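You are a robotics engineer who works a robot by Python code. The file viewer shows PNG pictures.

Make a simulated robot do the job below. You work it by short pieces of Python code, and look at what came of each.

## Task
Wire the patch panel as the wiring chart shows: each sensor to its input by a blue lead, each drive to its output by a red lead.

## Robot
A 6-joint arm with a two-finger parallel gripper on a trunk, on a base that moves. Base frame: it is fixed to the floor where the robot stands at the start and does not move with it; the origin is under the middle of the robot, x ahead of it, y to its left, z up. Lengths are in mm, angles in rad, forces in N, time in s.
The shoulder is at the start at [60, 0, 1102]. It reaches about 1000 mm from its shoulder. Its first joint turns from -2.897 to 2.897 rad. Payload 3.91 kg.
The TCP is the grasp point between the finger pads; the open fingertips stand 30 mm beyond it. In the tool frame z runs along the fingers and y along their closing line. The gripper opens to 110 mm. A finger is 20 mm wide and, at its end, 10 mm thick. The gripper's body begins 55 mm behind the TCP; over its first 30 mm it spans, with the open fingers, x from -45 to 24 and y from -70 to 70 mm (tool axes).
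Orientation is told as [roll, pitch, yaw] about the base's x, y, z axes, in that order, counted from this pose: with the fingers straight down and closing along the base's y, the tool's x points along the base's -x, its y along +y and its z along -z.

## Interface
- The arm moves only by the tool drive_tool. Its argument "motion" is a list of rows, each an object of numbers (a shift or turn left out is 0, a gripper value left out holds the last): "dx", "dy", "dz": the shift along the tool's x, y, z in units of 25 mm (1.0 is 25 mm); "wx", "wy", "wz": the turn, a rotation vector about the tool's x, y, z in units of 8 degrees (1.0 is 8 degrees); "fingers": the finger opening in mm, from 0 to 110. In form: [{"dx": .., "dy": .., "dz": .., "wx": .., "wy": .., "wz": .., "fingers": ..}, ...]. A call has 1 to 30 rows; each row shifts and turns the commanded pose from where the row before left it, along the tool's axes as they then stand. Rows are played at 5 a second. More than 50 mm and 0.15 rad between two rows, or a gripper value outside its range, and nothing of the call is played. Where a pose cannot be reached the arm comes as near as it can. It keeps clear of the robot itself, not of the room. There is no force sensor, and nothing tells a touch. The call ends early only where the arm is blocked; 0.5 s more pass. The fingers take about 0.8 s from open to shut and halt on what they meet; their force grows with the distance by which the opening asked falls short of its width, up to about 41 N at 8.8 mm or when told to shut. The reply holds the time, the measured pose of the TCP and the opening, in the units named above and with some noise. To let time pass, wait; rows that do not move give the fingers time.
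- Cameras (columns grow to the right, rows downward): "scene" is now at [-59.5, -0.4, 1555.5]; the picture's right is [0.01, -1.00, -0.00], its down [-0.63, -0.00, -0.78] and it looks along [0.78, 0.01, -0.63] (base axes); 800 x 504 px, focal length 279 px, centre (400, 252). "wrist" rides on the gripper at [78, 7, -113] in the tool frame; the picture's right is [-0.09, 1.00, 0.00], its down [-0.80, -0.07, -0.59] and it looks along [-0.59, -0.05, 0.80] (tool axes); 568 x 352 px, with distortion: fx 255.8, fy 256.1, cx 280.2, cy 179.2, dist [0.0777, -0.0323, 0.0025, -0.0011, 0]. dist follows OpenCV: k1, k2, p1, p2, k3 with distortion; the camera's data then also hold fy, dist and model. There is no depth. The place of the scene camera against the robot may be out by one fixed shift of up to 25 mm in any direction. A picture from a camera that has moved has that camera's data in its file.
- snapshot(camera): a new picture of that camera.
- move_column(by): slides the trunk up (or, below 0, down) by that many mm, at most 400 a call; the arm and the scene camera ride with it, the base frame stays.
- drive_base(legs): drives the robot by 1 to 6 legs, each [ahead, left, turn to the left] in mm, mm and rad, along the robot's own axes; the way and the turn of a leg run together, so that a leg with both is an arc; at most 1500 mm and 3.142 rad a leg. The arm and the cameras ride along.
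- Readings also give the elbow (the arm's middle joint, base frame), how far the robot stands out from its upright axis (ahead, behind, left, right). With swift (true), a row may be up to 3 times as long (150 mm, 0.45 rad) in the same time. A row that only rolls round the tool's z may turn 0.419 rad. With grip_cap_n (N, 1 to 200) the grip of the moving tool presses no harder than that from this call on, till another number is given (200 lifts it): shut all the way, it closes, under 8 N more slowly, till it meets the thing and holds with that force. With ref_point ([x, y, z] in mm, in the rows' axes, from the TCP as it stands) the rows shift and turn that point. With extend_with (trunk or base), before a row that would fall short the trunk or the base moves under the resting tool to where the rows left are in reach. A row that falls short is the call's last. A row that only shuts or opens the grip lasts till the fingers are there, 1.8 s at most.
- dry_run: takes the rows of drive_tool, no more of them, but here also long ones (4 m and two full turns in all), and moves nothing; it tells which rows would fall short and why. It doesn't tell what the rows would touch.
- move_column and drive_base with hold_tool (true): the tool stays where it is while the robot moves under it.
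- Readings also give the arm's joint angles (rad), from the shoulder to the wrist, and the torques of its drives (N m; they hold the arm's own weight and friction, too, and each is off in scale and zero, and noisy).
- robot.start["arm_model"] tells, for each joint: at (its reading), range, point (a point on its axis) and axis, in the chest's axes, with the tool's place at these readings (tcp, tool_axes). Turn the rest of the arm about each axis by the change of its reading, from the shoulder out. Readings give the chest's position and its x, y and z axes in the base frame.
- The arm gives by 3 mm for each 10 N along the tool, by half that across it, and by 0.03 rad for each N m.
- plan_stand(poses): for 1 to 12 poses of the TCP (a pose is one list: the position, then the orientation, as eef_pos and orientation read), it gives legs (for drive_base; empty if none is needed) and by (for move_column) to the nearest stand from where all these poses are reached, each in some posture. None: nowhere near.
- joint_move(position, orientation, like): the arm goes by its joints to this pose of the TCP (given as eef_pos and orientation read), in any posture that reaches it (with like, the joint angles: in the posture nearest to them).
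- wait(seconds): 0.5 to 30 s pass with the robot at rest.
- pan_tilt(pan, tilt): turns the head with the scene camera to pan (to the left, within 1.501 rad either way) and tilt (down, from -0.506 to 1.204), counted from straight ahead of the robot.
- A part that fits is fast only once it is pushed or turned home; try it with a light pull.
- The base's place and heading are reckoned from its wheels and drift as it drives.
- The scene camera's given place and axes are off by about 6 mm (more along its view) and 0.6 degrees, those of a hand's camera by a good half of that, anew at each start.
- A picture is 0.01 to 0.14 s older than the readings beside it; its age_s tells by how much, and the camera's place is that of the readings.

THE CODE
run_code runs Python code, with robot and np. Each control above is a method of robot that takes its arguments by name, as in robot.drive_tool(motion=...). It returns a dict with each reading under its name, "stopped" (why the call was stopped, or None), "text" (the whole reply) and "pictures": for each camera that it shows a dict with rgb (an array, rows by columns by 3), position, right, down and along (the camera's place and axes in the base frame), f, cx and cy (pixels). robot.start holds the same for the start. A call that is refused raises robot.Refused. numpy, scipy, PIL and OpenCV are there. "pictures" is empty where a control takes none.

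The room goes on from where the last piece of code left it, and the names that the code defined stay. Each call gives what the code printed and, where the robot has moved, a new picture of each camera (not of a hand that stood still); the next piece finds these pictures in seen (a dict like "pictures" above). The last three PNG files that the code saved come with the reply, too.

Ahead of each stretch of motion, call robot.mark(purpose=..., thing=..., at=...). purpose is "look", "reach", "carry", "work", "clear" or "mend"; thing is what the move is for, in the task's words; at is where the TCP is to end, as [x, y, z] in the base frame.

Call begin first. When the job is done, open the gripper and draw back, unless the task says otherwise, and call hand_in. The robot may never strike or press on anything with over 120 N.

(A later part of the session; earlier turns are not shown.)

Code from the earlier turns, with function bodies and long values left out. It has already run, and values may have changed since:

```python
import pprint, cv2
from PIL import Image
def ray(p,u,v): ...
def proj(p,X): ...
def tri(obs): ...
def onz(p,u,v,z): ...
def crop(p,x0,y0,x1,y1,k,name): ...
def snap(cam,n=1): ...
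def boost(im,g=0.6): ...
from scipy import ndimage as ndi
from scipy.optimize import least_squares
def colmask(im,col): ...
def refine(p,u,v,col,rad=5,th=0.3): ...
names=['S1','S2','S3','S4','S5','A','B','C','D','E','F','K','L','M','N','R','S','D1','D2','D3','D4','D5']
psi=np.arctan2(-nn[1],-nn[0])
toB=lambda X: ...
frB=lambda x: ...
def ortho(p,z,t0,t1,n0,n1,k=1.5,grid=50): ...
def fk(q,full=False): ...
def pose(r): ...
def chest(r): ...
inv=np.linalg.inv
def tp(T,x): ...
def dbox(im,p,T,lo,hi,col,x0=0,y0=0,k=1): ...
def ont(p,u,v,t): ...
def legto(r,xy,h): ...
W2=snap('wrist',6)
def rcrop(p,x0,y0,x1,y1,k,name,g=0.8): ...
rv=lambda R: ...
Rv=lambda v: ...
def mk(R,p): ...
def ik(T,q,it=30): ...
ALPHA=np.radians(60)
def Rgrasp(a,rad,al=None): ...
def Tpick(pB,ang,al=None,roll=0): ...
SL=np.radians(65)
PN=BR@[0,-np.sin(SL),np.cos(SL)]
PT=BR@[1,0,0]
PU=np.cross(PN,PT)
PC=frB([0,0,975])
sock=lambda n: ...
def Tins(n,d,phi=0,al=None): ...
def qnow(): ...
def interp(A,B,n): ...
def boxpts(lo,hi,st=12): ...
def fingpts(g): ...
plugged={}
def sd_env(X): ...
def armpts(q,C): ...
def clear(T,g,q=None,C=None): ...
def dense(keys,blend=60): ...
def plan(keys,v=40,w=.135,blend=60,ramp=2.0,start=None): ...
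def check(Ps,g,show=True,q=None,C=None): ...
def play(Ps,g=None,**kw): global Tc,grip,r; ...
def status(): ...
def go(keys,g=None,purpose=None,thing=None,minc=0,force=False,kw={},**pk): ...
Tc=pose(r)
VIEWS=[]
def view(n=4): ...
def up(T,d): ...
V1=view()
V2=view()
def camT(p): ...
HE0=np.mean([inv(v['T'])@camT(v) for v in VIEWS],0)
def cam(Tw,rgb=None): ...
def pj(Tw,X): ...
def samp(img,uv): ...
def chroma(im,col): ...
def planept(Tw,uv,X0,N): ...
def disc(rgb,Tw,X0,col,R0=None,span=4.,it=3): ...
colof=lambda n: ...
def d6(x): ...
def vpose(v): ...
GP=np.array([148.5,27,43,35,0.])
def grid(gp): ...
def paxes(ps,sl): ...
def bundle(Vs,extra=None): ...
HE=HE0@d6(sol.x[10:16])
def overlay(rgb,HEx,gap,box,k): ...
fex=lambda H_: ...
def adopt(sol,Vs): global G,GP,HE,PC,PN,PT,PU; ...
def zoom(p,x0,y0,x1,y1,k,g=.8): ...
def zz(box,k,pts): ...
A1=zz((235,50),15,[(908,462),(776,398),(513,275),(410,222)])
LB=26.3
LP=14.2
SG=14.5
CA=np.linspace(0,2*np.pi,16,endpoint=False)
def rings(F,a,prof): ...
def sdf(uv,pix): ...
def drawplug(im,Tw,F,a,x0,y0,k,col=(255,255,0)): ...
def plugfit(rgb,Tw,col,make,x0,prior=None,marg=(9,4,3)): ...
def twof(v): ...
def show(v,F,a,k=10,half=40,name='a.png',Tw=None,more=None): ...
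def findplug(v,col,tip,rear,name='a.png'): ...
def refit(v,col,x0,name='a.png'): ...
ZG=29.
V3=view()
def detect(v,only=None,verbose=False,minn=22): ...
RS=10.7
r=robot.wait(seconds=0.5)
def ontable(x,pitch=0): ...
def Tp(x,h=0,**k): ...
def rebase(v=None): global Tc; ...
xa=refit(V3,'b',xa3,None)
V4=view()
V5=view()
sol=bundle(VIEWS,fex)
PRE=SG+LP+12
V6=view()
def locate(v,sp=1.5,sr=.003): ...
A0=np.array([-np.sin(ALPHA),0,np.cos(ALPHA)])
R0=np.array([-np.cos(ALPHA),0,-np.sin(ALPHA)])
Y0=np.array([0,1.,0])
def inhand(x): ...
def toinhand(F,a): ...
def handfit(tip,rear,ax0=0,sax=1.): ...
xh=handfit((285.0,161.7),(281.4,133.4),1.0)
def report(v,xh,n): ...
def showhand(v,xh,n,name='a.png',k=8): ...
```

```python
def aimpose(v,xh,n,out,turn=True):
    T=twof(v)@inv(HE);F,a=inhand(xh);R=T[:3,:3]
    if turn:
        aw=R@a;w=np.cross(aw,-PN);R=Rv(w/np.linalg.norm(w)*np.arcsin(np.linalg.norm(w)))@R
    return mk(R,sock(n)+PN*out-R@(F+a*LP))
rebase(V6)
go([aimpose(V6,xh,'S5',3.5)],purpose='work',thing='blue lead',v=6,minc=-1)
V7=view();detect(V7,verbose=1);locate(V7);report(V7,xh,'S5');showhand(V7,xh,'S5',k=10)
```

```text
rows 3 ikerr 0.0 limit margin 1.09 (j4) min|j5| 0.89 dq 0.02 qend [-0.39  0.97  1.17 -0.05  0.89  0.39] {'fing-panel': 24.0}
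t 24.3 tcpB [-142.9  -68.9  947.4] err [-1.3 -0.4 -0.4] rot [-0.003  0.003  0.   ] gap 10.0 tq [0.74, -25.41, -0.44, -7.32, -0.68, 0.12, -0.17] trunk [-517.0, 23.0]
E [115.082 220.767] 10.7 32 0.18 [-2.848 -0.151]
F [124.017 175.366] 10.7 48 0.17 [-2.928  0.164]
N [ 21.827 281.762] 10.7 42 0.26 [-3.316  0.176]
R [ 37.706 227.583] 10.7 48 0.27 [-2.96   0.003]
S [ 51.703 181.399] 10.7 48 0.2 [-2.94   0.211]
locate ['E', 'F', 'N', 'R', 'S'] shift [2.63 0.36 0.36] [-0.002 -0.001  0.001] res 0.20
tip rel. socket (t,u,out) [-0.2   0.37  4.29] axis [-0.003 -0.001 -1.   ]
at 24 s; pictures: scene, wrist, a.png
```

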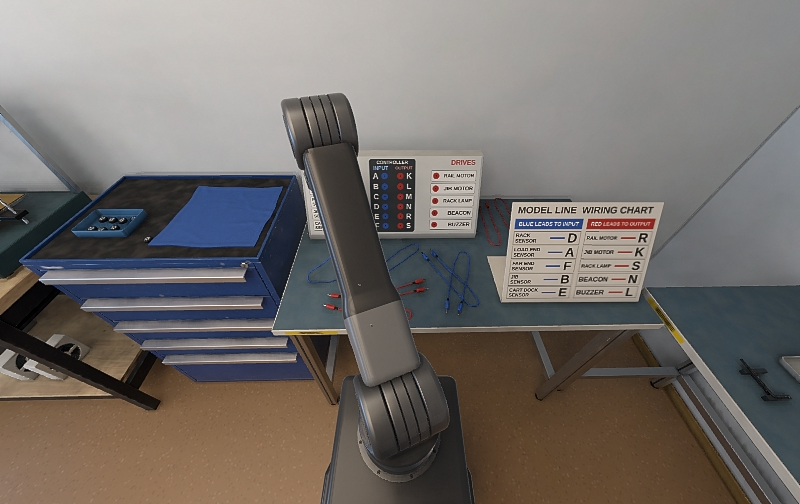

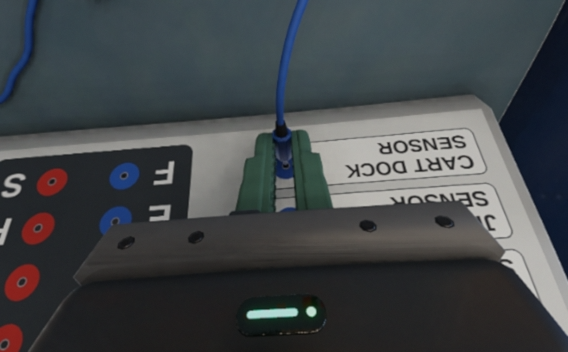

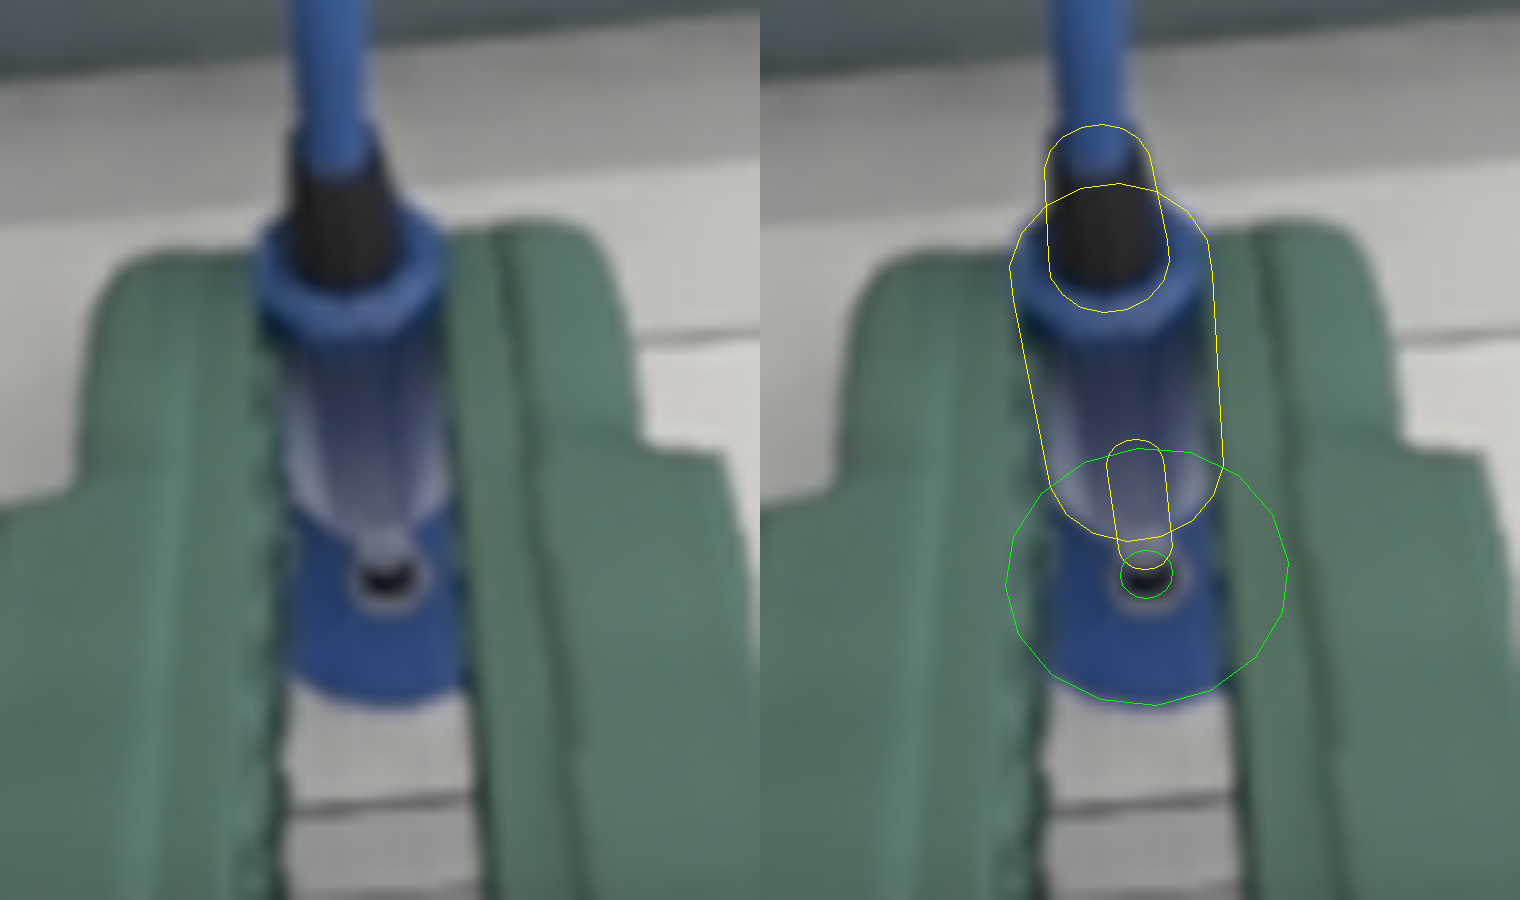

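```python
def look(n,xh,name='a.png',k=8):
    v=view();detect(v);locate(v);report(v,xh,n);showhand(v,xh,n,name,k);return v
rebase(V7)
go([aimpose(V7,xh,'S5',-7,False)],purpose='work',thing='blue lead',v=5,minc=-1)
V8=look('S5',xh)
```

```text
rows 5 ikerr 0.0 limit margin 1.06 (j1) min|j5| 0.89 dq 0.01 qend [-0.38  1.    1.13 -0.04  0.9   0.38] {'fing-panel': 13.4}
t 25.6 tcpB [-143.3  -58.7  941.1] err [-2.   0.1 -2.3] rot [-0.003  0.001 -0.005] gap 10.0 tq [1.9, -24.56, -0.55, -6.63, -1.13, -0.22, -0.05] trunk [-517.0, 23.0]
locate ['E', 'F', 'R', 'S'] shift [2.18 1.26 1.27] [-0. -0.  0.] res 0.12
tip rel. socket (t,u,out) [-0.59 -0.14 -6.29] axis [-0.007 -0.002 -1.   ]
at 26 s; pictures: scene, wrist, a.png
```

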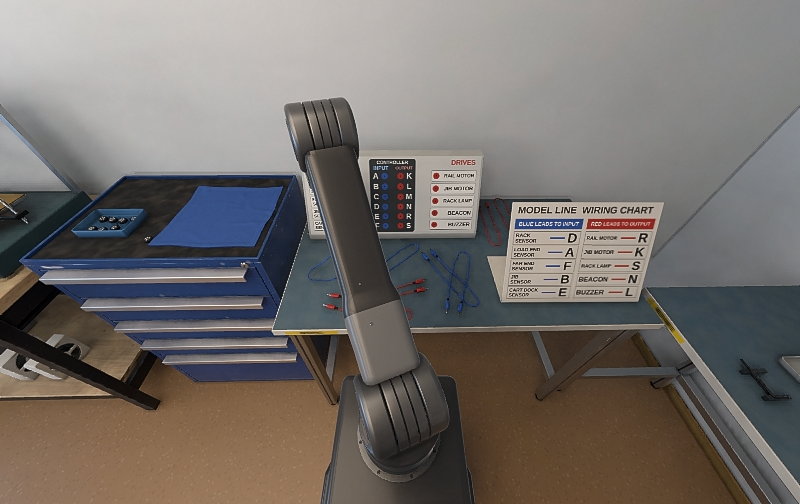

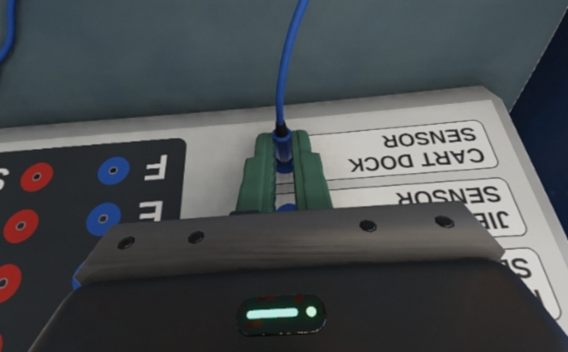

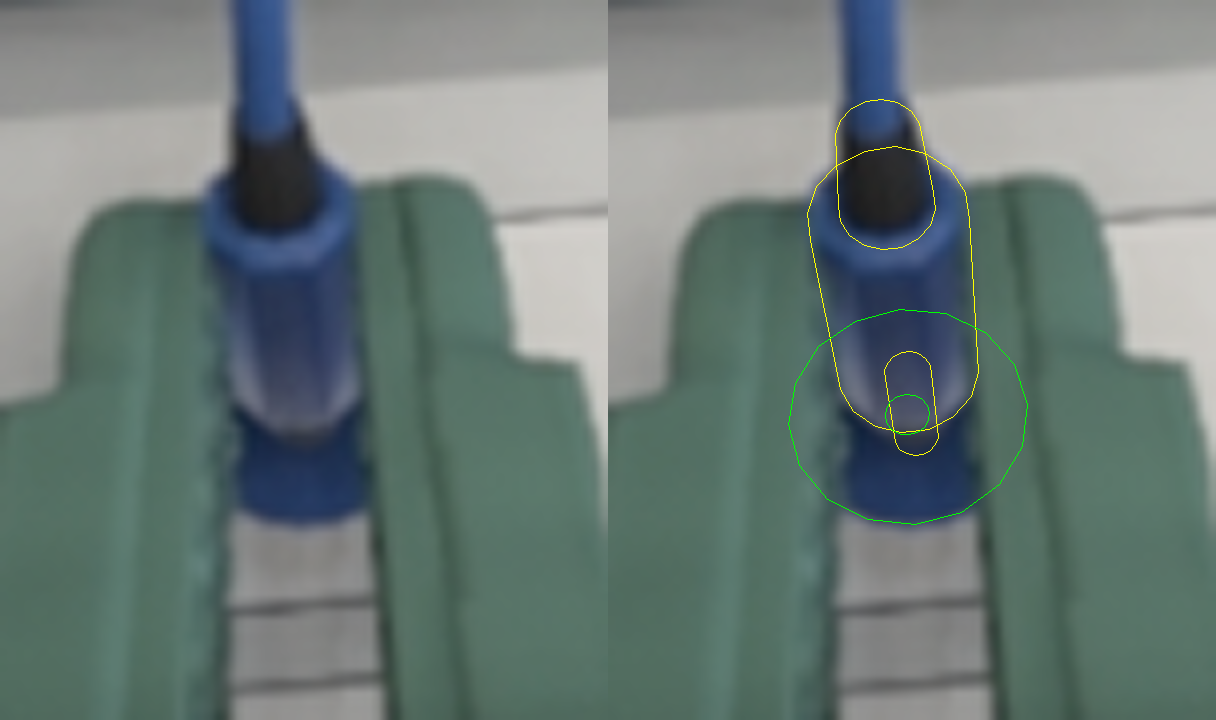

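```python
rebase(V8)
def slide(d,n=None,g=None,purpose=None,thing=None):
    T=mk(Tc[:3,:3],Tc[:3,3]+PN*d);Ps=interp(Tc,T,n or max(1,int(np.ceil(abs(d)/4))))
    if purpose: robot.mark(purpose=purpose,thing=thing,at=[float(x) for x in T[:3,3]])
    ok=play(Ps,g);status();return ok
slide(-(14.2-6.3+3.5),purpose='work',thing='blue lead')
V9=look('S5',xh)
```

```text
t 26.5 tcpB [-144.3  -52.3  939.3] err [-2.6 -3.1  0.5] rot [ 0.005  0.007 -0.001] gap 10.0 tq [2.5, -23.33, -0.67, -8.31, -1.3, -1.59, -0.13] trunk [-517.0, 23.0]
locate ['D', 'E', 'F', 'R', 'S'] shift [2.55 0.68 0.11] [ 0.001 -0.     0.001] res 0.32
tip rel. socket (t,u,out) [ -0.49  -0.44 -14.25] axis [-0.004 -0.009 -1.   ]
at 27 s; pictures: scene, wrist, a.png
```

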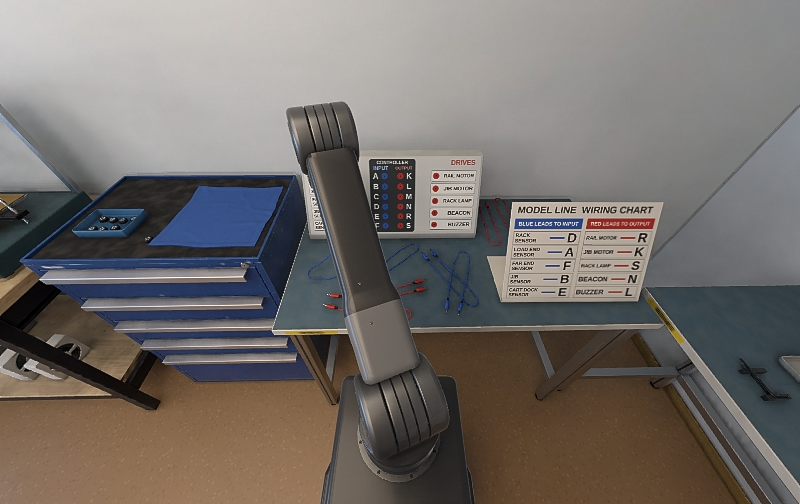

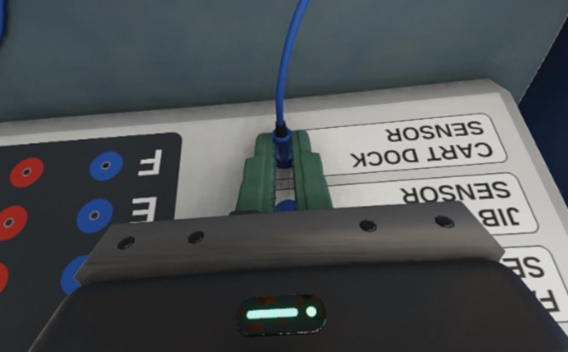

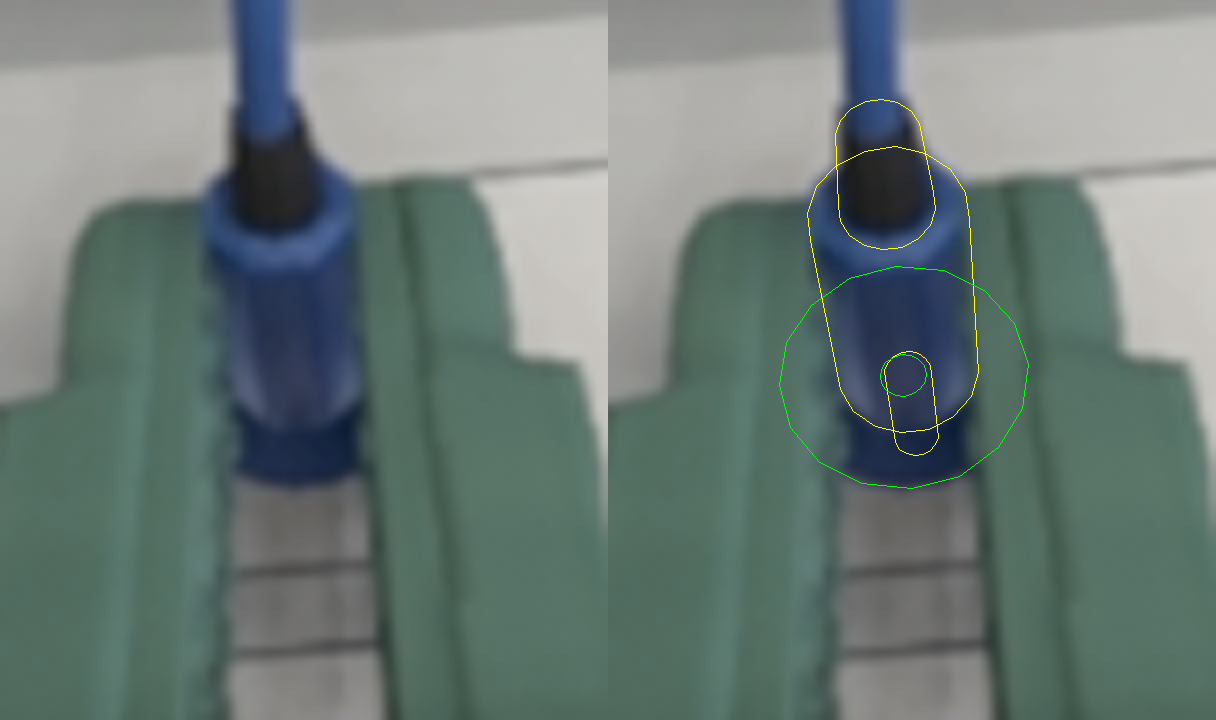

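```python
slide(-3,purpose='work',thing='blue lead')
V10=look('S5',xh,'a.png',6)
```

```text
t 27.0 tcpB [-144.4  -52.1  939.3] err [-2.6 -5.6  1.7] rot [ 0.003  0.013 -0.   ] gap 10.0 tq [3.78, -22.89, -0.66, -10.65, -1.81, -3.25, -0.16] trunk [-517.0, 23.0]
locate ['D', 'E', 'F', 'R', 'S'] shift [2.79 0.67 0.15] [ 0.    -0.003  0.001] res 0.42
tip rel. socket (t,u,out) [ -0.39  -0.34 -14.44] axis [-0.005 -0.013 -1.   ]
at 27 s; pictures: scene, wrist, a.png
```

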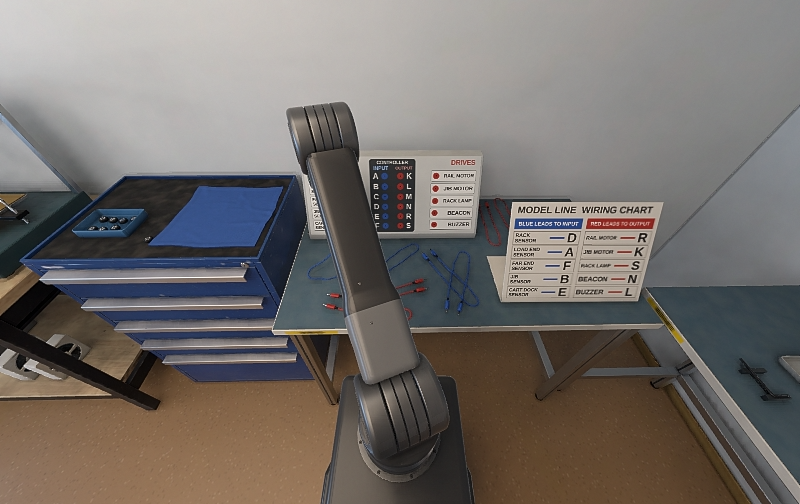

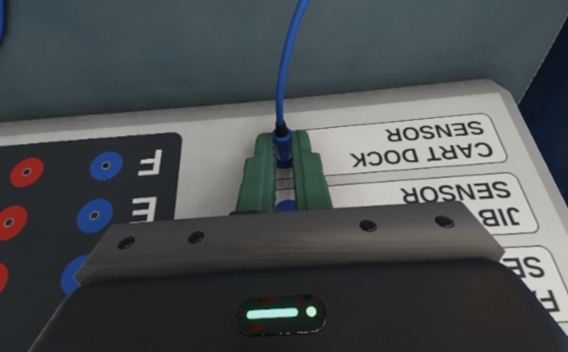

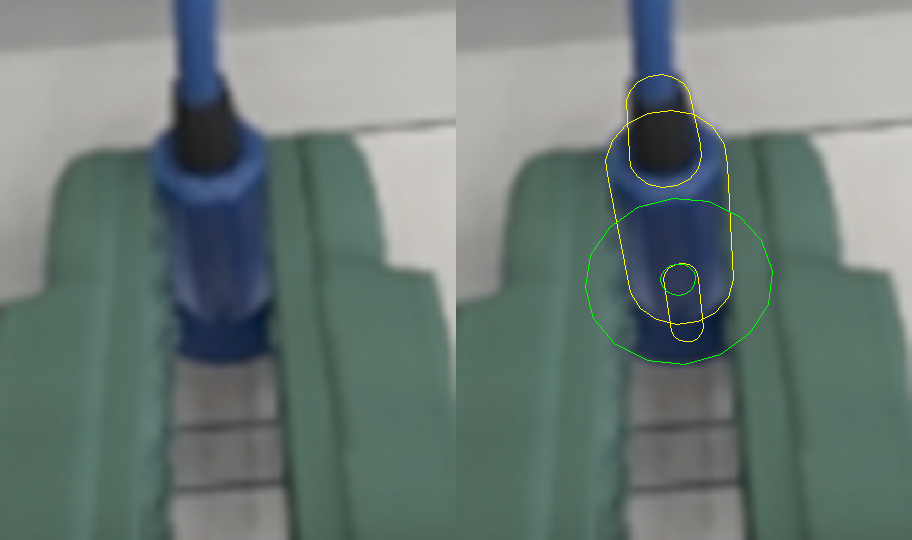

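```python
slide(7.8,purpose='work',thing='blue lead')
V11=look('S5',xh,'a.png',6)
```

```text
t 27.7 tcpB [-144.3  -52.6  939.1] err [-2.6  1.  -1.8] rot [ 0.005  0.001 -0.   ] gap 10.0 tq [0.71, -24.53, -0.6, -6.42, -0.88, -0.07, -0.1] trunk [-517.0, 23.0]
locate ['D', 'E', 'F', 'R', 'S'] shift [ 2.29  0.76 -0.02] [0.001 0.001 0.001] res 0.26
tip rel. socket (t,u,out) [ -0.5   -0.51 -14.47] axis [-0.003 -0.003 -1.   ]
at 28 s; pictures: scene, wrist, a.png
```

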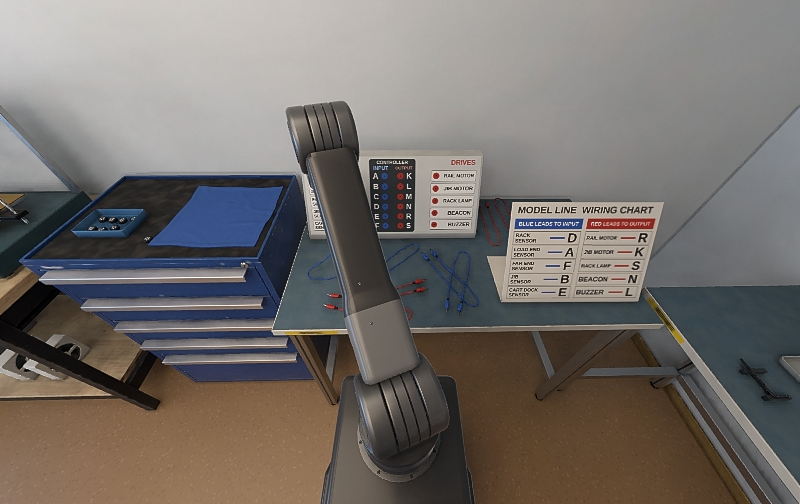

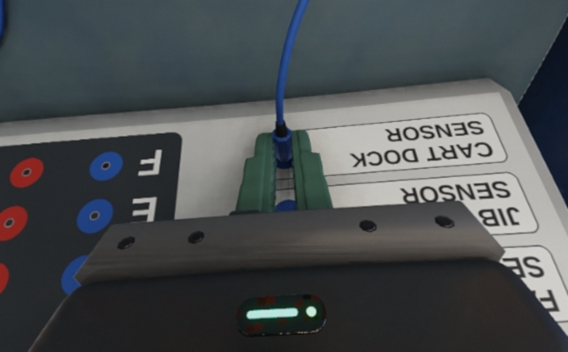

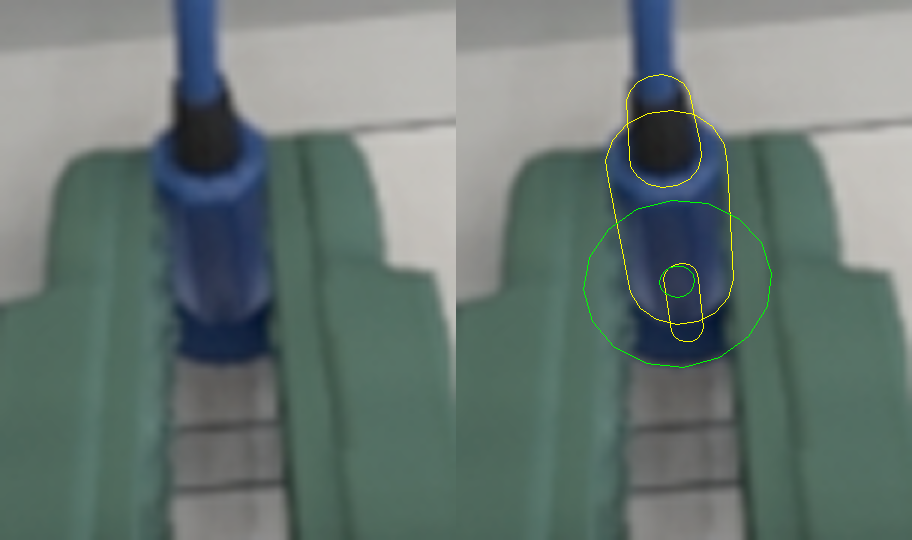

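```python
slide(1.6,purpose='work',thing='blue lead')
V12=look('S5',xh,'a.png',6)
```

```text
t 28.0 tcpB [-144.3  -52.8  939.1] err [-2.6  2.2 -2.4] rot [ 0.001 -0.002  0.002] gap 10.0 tq [1.2, -25.58, -0.77, -4.76, -0.62, 1.46, -0.13] trunk [-517.0, 23.0]
locate ['E', 'F', 'R', 'S'] shift [2.39 0.67 0.43] [ 0.001 -0.003 -0.001] res 0.14
tip rel. socket (t,u,out) [ -0.61  -0.15 -14.01] axis [-0.005  0.003 -1.   ]
at 28 s; pictures: scene, wrist, a.png
```

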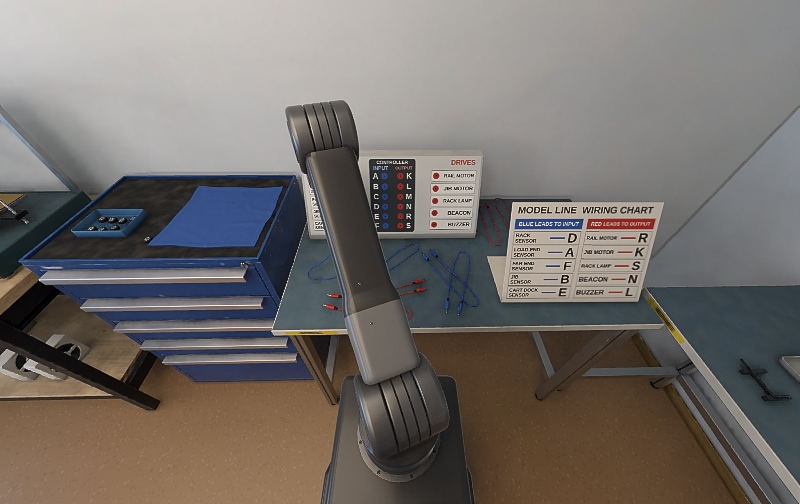

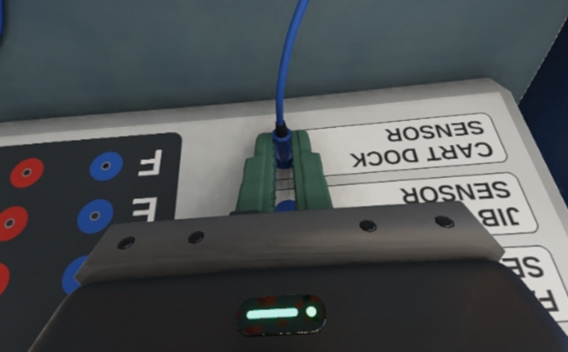

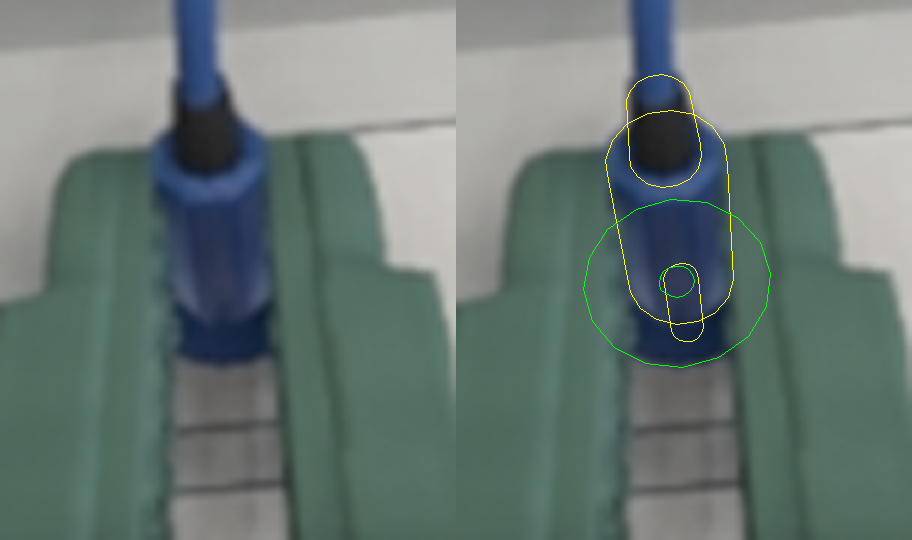

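```python
Image.fromarray(zoom(V1,60,0,240,135,7,.8)[::-1,::-1]).save('a.png')
Image.fromarray(zoom(W2,285,0,385,150,7,.8)[::-1,::-1]).save('b.png')
Image.fromarray(zoom(V2,0,125,200,195,7,.8)[::-1,::-1]).save('c.png')
```

```text
at 28 s; pictures: a.png, b.png, c.png
```

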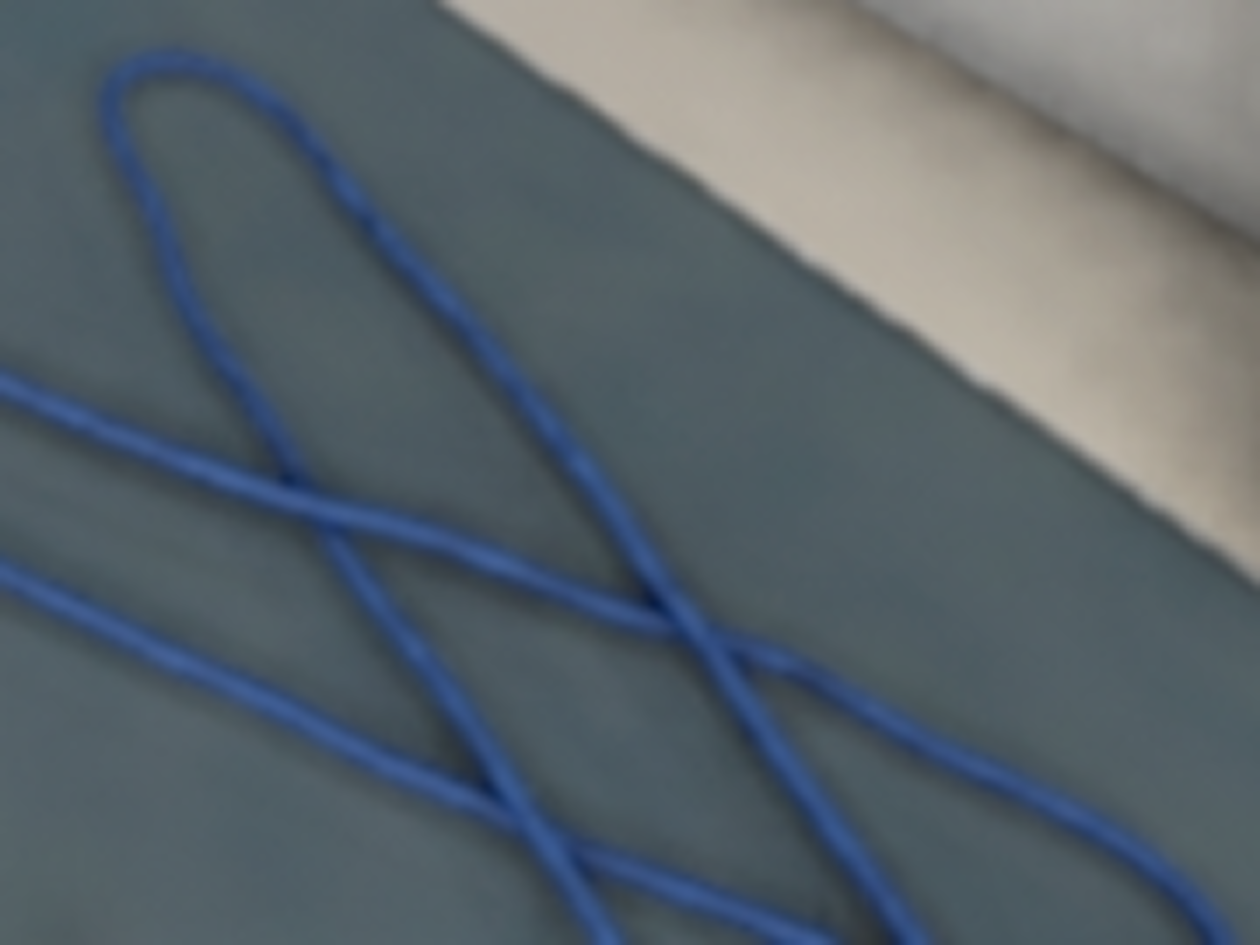

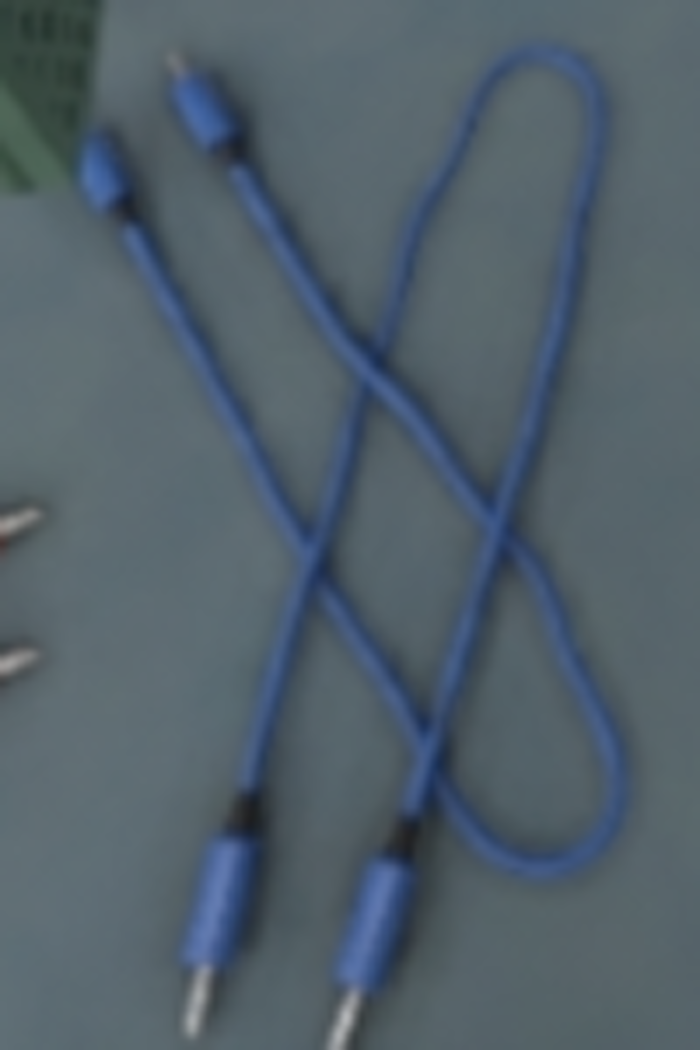

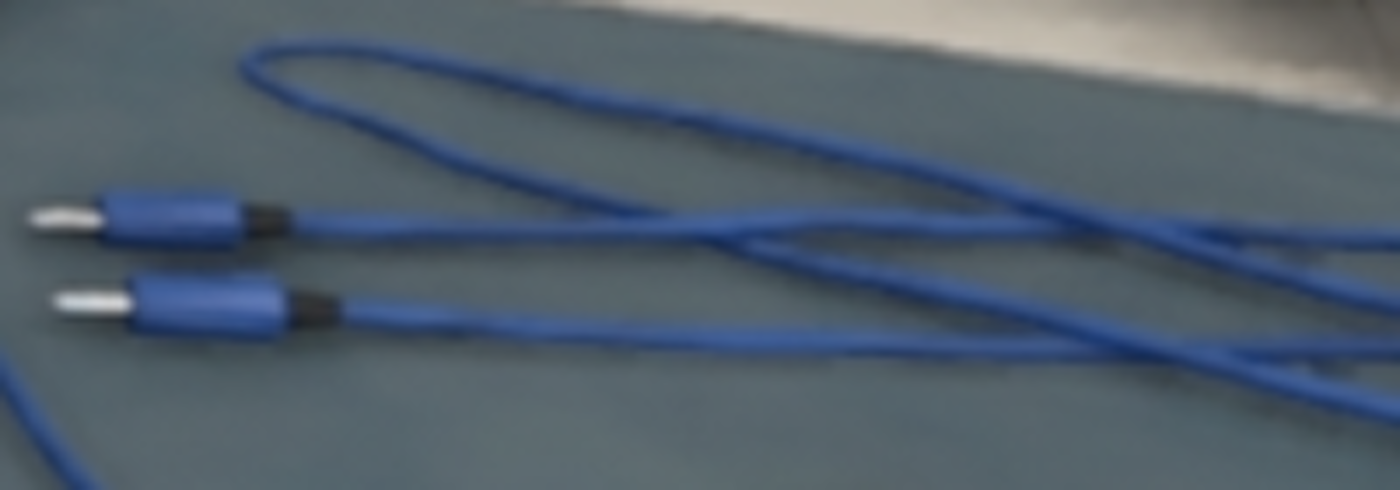

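```python
def rs(n): return 10.95 if len(n)==1 else 10.62
def detect(v,verbose=False,minn=20,Tw=None):
    Tw=twof(v) if Tw is None else Tw;v['obs']={};v['cnt']={}
    for n in names:
        X=sock(n);c_=(X-Tw[:3,3])@Tw[:3,:3]
        if c_[2]<30 or np.abs(c_[:2]/c_[2]).max()>1.25: continue
        u,w=pj(Tw,X)[0]
        if not(2<u<566 and 2<w<350): continue
        d=disc(v['rgb'],Tw,X,colof(n),R0=rs(n))
        if d and d['n']>=minn and np.linalg.norm(d['X']-X)<5:
            v['obs'][n]=d['uv'];v['cnt'][n]=d['n']
            if verbose: print(n,d['uv'],d['n'],round(d['rms'],2),(d['X']-X)@np.c_[PT,PU])
def bundle(Vs,extra=None):
    def f(x):
        t,u,N=paxes(x[3],x[4]);g=grid(x[5:10]);HEx=HE0@d6(x[10:16]);res=[x[10:13]/2.5,x[13:16]/.005]
        for i,v in enumerate(Vs):
            e=x[16+6*i:22+6*i];Tw=vpose(v)@d6(e)@HEx;res+=[e[:3]/1.0,e[3:]/.0015]
            ns=list(v['obs']);X=np.array([x[:3]+t*g[n][0]+u*g[n][1] for n in ns]);sg=np.array([[.1 if v.get('cnt',{}).get(n,48)>42 else .3] for n in ns])
            res.append(((pj(Tw,X)-np.array([v['obs'][n] for n in ns]))/sg).ravel())
        if extra: res.append(extra(HEx))
        return np.concatenate(res)
    x0=np.r_[PC,psi,SL,GP,np.zeros(6+6*len(Vs))]
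    sol=least_squares(f,x0,loss='soft_l1',x_scale='jac');sd=np.sqrt(np.diag(inv(sol.jac.T@sol.jac)))
    x=sol.x;print('panel',toB(x[:3]),np.degrees(x[3:5]),sd[:3],'grid',x[5:10],sd[5:10]);print('HE',x[10:16],sd[10:16],(HE0@d6(x[10:16]))[:3,3],'rms',np.sqrt(np.mean(sol.fun**2)))
    return sol
for v in (V6,V8): detect(v)
CAL=[W2,V1,V2,V3,V6,V8];sol=bundle(CAL,fex);adopt(sol,CAL);print(sol.x[16:].reshape(-1,6))
def locate(v,sp=1.5,sr=.002,quiet=False):
    T=vpose(v);ns=list(v['obs'])
    if not ns: print('no sockets');return
    X=np.array([sock(n) for n in ns]);U=np.array([v['obs'][n] for n in ns]);sg=np.array([[.12 if v['cnt'].get(n,48)>42 else .35] for n in ns])
    f=lambda e:np.r_[e[:3]/sp,e[3:]/sr,((pj(T@d6(e)@HE,X)-U)/sg).ravel()]
    so=least_squares(f,np.zeros(6),loss='soft_l1',x_scale='jac');v['Tw']=T@d6(so.x)@HE
    if not quiet: print('locate',{n:v['cnt'].get(n) for n in ns},'shift',((T[:3,:3]@so.x[:3])@np.c_[PT,PU,PN]).round(2),so.x[3:].round(4),'res %.2f'%(np.abs(so.fun[6:].reshape(-1,2)*sg).max()))
def lview(n=4,quiet=False):
    v=view(n);detect(v);locate(v,quiet=True) if v['obs'] else None;detect(v);locate(v,quiet=quiet);return v
xn=findplug(V1,'b',A1[0],A1[3],None)
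plugged['S5']=1
def leave(d=45,out=12): return mk(Tc[:3,:3],Tc[:3,3]-Tc[:3,2]*d+PN*out)
robot.mark(purpose='clear',thing='blue lead',at=[float(x) for x in leave()[:3,3]])
play([Tc],g=27);rebase()
go([leave(),up(Tp(xn,45),45),Tp(xn,45)],purpose='reach',thing='blue lead',minc=-1,blend=40)
V=lview();xn=refit(V,'b',xn)
```

```text
panel [  7.006   0.141 980.111] [50.927 65.138] [0.839 0.739 0.841] grid [149.738  27.045  43.186  35.056   1.428] [0.322 0.068 0.106 0.085 0.136]
HE [-1.558  0.034 -0.533  0.     0.002  0.006] [0.412 0.363 0.807 0.002 0.002 0.002] [  78.787    4.561 -112.834] rms 0.5662153834327566
[[-0.001 -0.244 -0.079 -0.     0.001  0.001]
 [-0.009  1.018  0.489 -0.    -0.    -0.001]
 [ 0.571  0.128 -0.264  0.001 -0.     0.001]
 [ 0.784  0.558 -0.549 -0.     0.     0.   ]
 [-0.468 -1.63   0.317 -0.    -0.     0.   ]
 [ 0.554 -1.512 -0.812  0.    -0.    -0.   ]]
plug [ 121.273 -148.854    2.077] from [ 121.029 -149.016    2.067] rms 0.096
rows 12 ikerr 0.0 limit margin 1.05 (j1) min|j5| 0.49 dq 0.30 qend [ 0.24  0.82  1.57  0.82  0.5  -1.45] {'fing-panel': 16.9, 'fing-plugs': 6.3}
t 32.2 tcpB [ 128.7 -159.9  923.7] err [0.4 1.7 0.3] rot [-0.    -0.001  0.005] gap 26.4 tq [0.18, -21.37, -0.63, -4.62, -0.04, -0.02, -0.1] trunk [-517.0, 23.0]
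locate {'D5': 48} shift [ 2.44 -1.7  -0.13] [0. 0. 0.] res 0.01
plug [ 120.381 -147.888    2.089] from [ 121.273 -148.854    2.077] rms 0.227
at 32 s; pictures: scene, wrist, a.png
```

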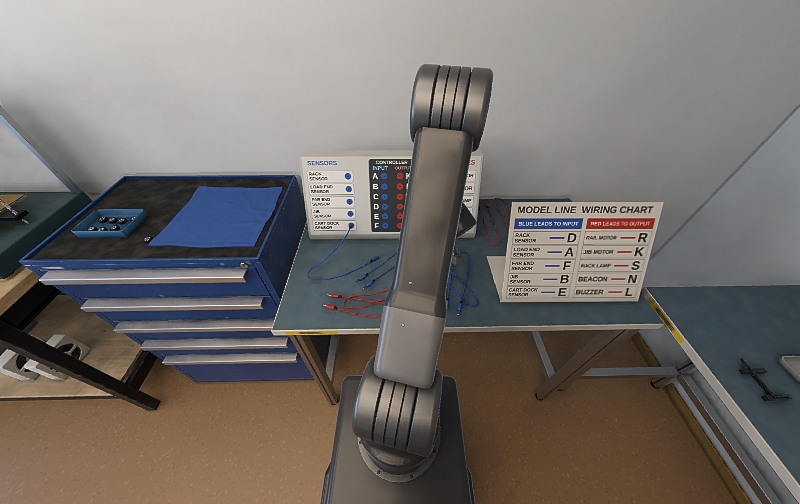

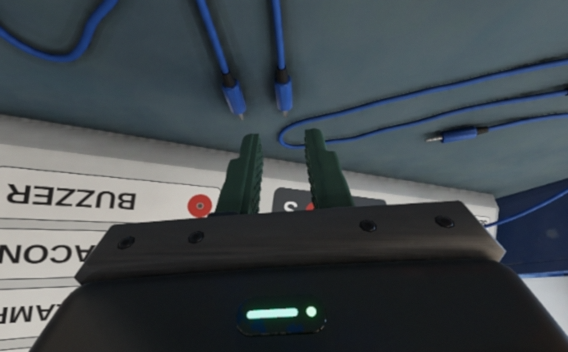

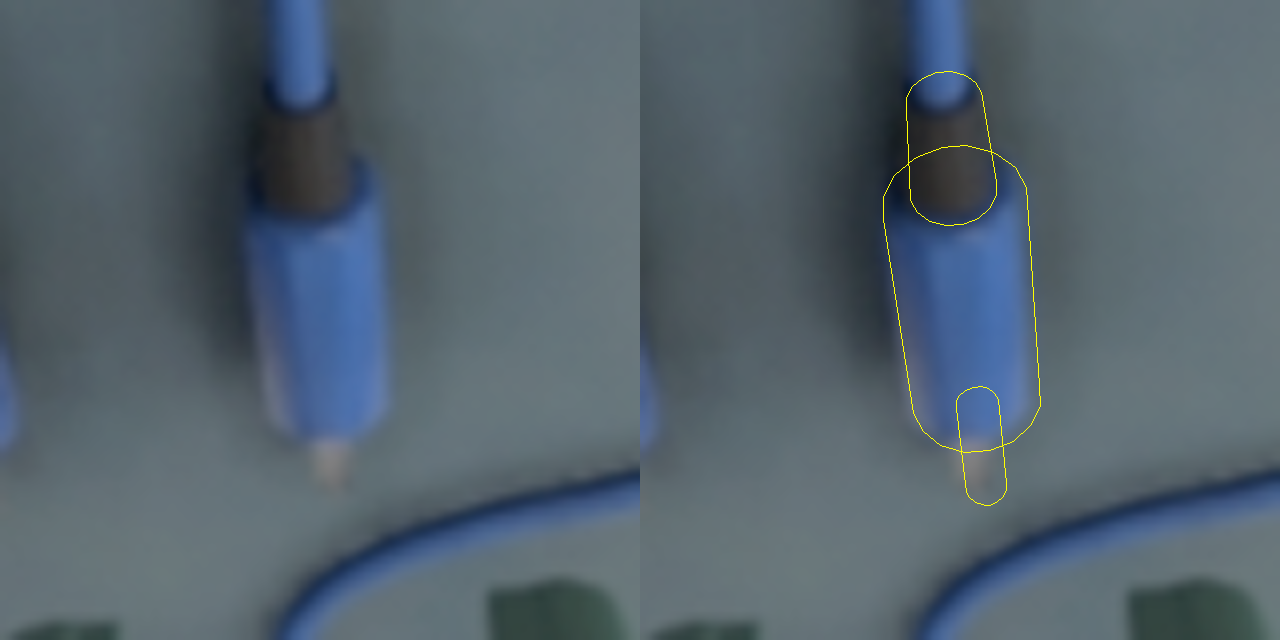

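```python
XH0=np.array([.8,-2.3,-.4,-.015,0])
def grab(v,x,thing,h=1.,**k):
    global ax0,VG
    rebase(v);T=Tp(x,h,**k)
    go([T],purpose='reach',thing=thing,v=16,minc=-1,ramp=1.5)
    play([Tc],g=0);status();VG=lview(quiet=True)
    Ti=inv(twof(VG)@inv(HE));F,a=ontable(x);z_=toinhand(tp(Ti,F)[0],Ti[:3,:3]@a);ax0=float(np.clip(z_[0],-2,2));print('from table',z_)
    if not 8<r['finger_gap']<12.5: raise RuntimeError('bad grip')
    rebase(VG)
def Tpre(n,out=15,phi=0):
    R=Rgrasp(-PN,PU*np.cos(phi)+PT*np.sin(phi));F,a=inhand(XH0);return mk(R,sock(n)+PN*out-R@(F+a*LP))
def pre(n,name='a.png'):
    v=lview();x0,y0=255,112
    Image.fromarray(zoom(v,x0,y0,x0+60,y0+80,12,.7)).save(name);return v
px=lambda x,y:(255+x/12-.5,112+y/12-.5)
grab(V,xn,'blue lead')
go([up(Tc,45),Tpre('F',40),Tpre('F')],purpose='carry',thing='blue lead',v=28,w=.12,blend=30,minc=-1)
V=pre('F')
```

```text
rows 5 ikerr 0.0 limit margin 1.09 (j2) min|j5| 0.46 dq 0.04 qend [ 0.24  0.92  1.55  0.93  0.46 -1.59] {'fing-table': 1.1}
t 33.7 tcpB [ 125.5 -160.2  880.4] err [-2.1  0.3  1. ] rot [-0.001  0.004 -0.003] gap 26.5 tq [0.57, -21.5, -0.57, -4.44, -0.11, 0.13, -0.07] trunk [-517.0, 23.0]
t 34.4 tcpB [ 124.9 -160.3  880.6] err [-2.7  0.2  1.2] rot [-0.001  0.005 -0.001] gap 9.9 tq [0.23, -22.13, -0.53, -4.21, -0.01, 0.15, -0.16] trunk [-517.0, 23.0]
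no sockets
from table [-1.484 -2.914 -2.412  0.005 -0.002]
rows 10 ikerr 0.0 limit margin 1.08 (j2) min|j5| 0.45 dq 0.37 qend [-0.2   0.93  1.25 -0.02  0.87  0.19] {'fing-table': 11.7}
t 37.5 tcpB [-20.3 -77.8 948. ] err [-0.3  0.9 -2.7] rot [ 0.002 -0.005 -0.   ] gap 9.8 tq [0.67, -25.18, -0.87, -6.55, -0.65, 0.03, -0.15] trunk [-517.0, 23.0]
locate {'S4': 20, 'S5': 30, 'F': 22, 'S': 48, 'D3': 48, 'D4': 48, 'D5': 48} shift [1.48 0.07 1.27] [-0.001 -0.001  0.001] res 0.65
at 38 s; pictures: scene, wrist, a.png
```

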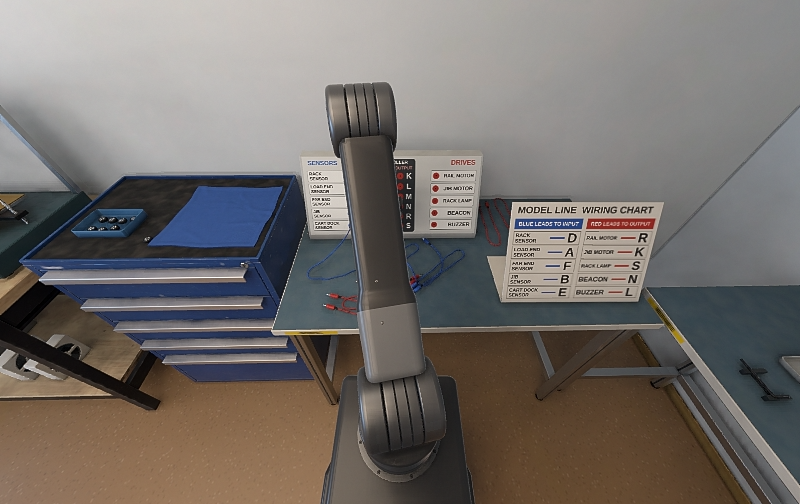

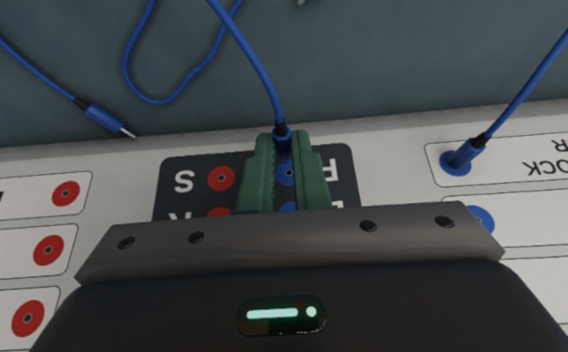

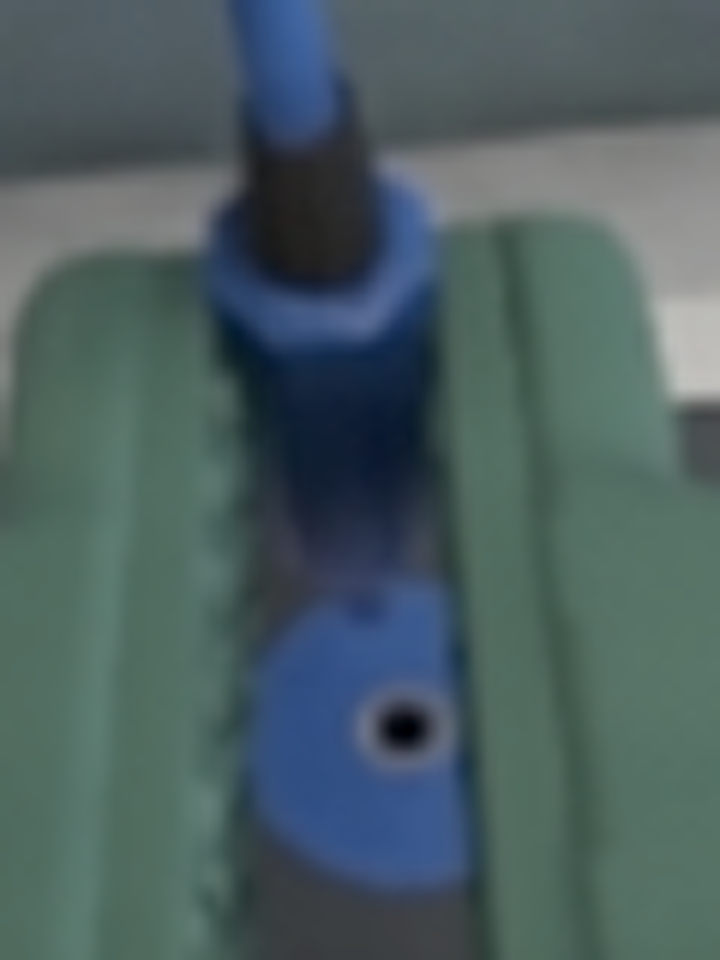

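```python
def hole(v,n):
    Tw=twof(v);u,w=pj(Tw,sock(n))[0];g_=v['rgb'].astype(float).mean(2);yy,xx=np.mgrid[:352,:568]
    m=(xx-u)**2+(yy-w)**2<3.2**2;sm=ndi.gaussian_filter(g_,1.);i=np.argmin(np.where(m,sm,999));u,w=xx.flat[i],yy.flat[i]
    for _ in range(4):
        d=np.hypot(xx-u,yy-w);lo=g_[d<2].min();hi=np.median(g_[(d>3)&(d<4.3)]);wt=np.clip((lo+.65*(hi-lo))-g_,0,None)*(d<3.4)
        u,w=(wt*xx).sum()/wt.sum(),(wt*yy).sum()/wt.sum()
    return np.array([u,w]),hi-lo
def hand(v,n,rear,tip,sax=1.):
    a=np.array(px(*rear))-[0,3.3];b=np.array(px(*tip))-[0,2.85];xh=handfit(b,a,ax0,sax)
    uv,ct=hole(v,n);print('hole',uv,'model',pj(twof(v),sock(n))[0],'contrast %.0f'%ct)
    if ct>25: v['obs'][n]=uv;v['cnt'][n]=48;locate(v)
    report(v,xh,n);return xh
def tiprel(v,xh,n):
    T=twof(v)@inv(HE);F,a=inhand(xh);return (tp(T,F+a*LP)[0]-sock(n))@np.c_[PT,PU,PN]
def relview(v0,n):
    """a new view, placed against the last one by the sockets that both show"""
    v=view();guess=Tc@HE;detect(v,Tw=guess)
    com=[k_ for k_ in v['obs'] if k_ in v0['obs'] and k_!=n]
    if not com: print('no common sockets');v['Tw']=guess;return v
    X=np.array([planept(v0['Tw'],v0['obs'][k_],PC,PN) for k_ in com]);U=np.array([v['obs'][k_] for k_ in com])
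    sg=np.array([[.1 if min(v['cnt'][k_],v0['cnt'][k_])>42 else .3] for k_ in com])
    Tm=v0['Tw']@inv(HE)@inv(vpose(v0))@vpose(v)
    T=mk(Tm[:3,:3],Tc[:3,3])
    f=lambda e:np.r_[e[:3]/3,e[3:]/.003,((pj(T@d6(e)@HE,X)-U)/sg).ravel()]
    so=least_squares(f,np.zeros(6),loss='soft_l1',x_scale='jac');v['Tw']=T@d6(so.x)@HE
    v['info']=(com,round(float(np.abs(so.fun[6:].reshape(-1,2)*sg).max()),2));return v
def align(v,xh,n,thing,out=3.5):
    rebase(v);T=aimpose(v,xh,n,out);go([T],purpose='work',thing=thing,v=6,minc=-1,ramp=1)
    v2=relview(v,n);e=tiprel(v2,xh,n);print('aligned',e.round(2),v2.get('info'));showhand(v2,xh,n,'a.png',6);return v2,e
def press(v,xh,n,thing,over=6.,pull=2.4):
    rebase(v);tq0=np.array(r['joint torques']);A=aimpose(v,xh,n,1.,False);B=aimpose(v,xh,n,-LP-over,False)
    Ps=[A]+interp(A,B,5);robot.mark(purpose='work',thing=thing,at=[float(x) for x in B[:3,3]]);play(Ps)
    v2=relview(v,n);e=tiprel(v2,xh,n);print('pressed',e.round(2),v2.get('info'),'dtq',(np.array(r['joint torques'])-tq0).round(1))
    showhand(v2,xh,n,'b.png',6)
    if e[2]>-12.3: print('NOT HOME');return False
    d=(e[2]+LP+over)+pull;T=mk(Tc[:3,:3],Tc[:3,3]+PN*d);play(interp(Tc,T,2))
    v3=relview(v,n);e3=tiprel(v3,xh,n);print('pulled %.1f'%d,e3.round(2),'dtq',(np.array(r['joint torques'])-tq0).round(1))
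    showhand(v3,xh,n,'c.png',6)
    ok=e3[2]-e[2]<1.2;print('HOLDS' if ok else 'LOOSE');return ok
def plugin(v,n,thing,rear,tip,**k):
    global xh,VA
    xh=hand(v,n,rear,tip);VA,e=align(v,xh,n,thing)
    if np.hypot(*e[:2])>1.3: print('off axis');return False
    ok=press(VA,xh,n,thing,**k)
    if ok: plugged[n]=1
    return ok
ok=plugin(V,'F','blue lead',(323,283),(364,620))
```

```text
in hand [-1.611 -1.976 -0.411 -0.037 -0.007] [0. 0. 0. 0.]
hole [288.275 172.213] model [288.403 172.302] contrast 68
locate {'S4': 20, 'S5': 30, 'F': 48, 'S': 48, 'D3': 48, 'D4': 48, 'D5': 48} shift [1.4  0.11 1.25] [-0.001 -0.001  0.001] res 0.07
tip rel. socket (t,u,out) [ 1.56 -1.27 16.45] axis [ 0.008 -0.029 -1.   ]
rows 4 ikerr 0.0 limit margin 1.12 (j1) min|j5| 0.83 dq 0.01 qend [-0.2   0.94  1.24 -0.02  0.83  0.18] {'fing-panel': 21.6}
t 38.9 tcpB [-21.6 -67.8 944.6] err [-1.7 -0.3  0.5] rot [-0.003  0.002  0.001] gap 9.8 tq [0.55, -24.6, -0.63, -6.85, -0.58, 0.08, -0.16] trunk [-517.0, 23.0]
aligned [-0.12  0.47  4.58] (['S4', 'S5', 'S', 'D3', 'D4', 'D5'], 0.14)
pressed [  0.05  -0.86 -14.3 ] (['S4', 'R', 'S'], 0.84) dtq [ 0.6  0.  -0.2 -5.8 -0.9 -3.5  0.1]
pulled 8.3 [  0.08  -0.61 -13.7 ] dtq [ 0.4 -1.9 -0.  -0.1 -0.5  0.1  0.1]
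HOLDS
at 41 s; pictures: scene, wrist, a.png, b.png, c.png
```

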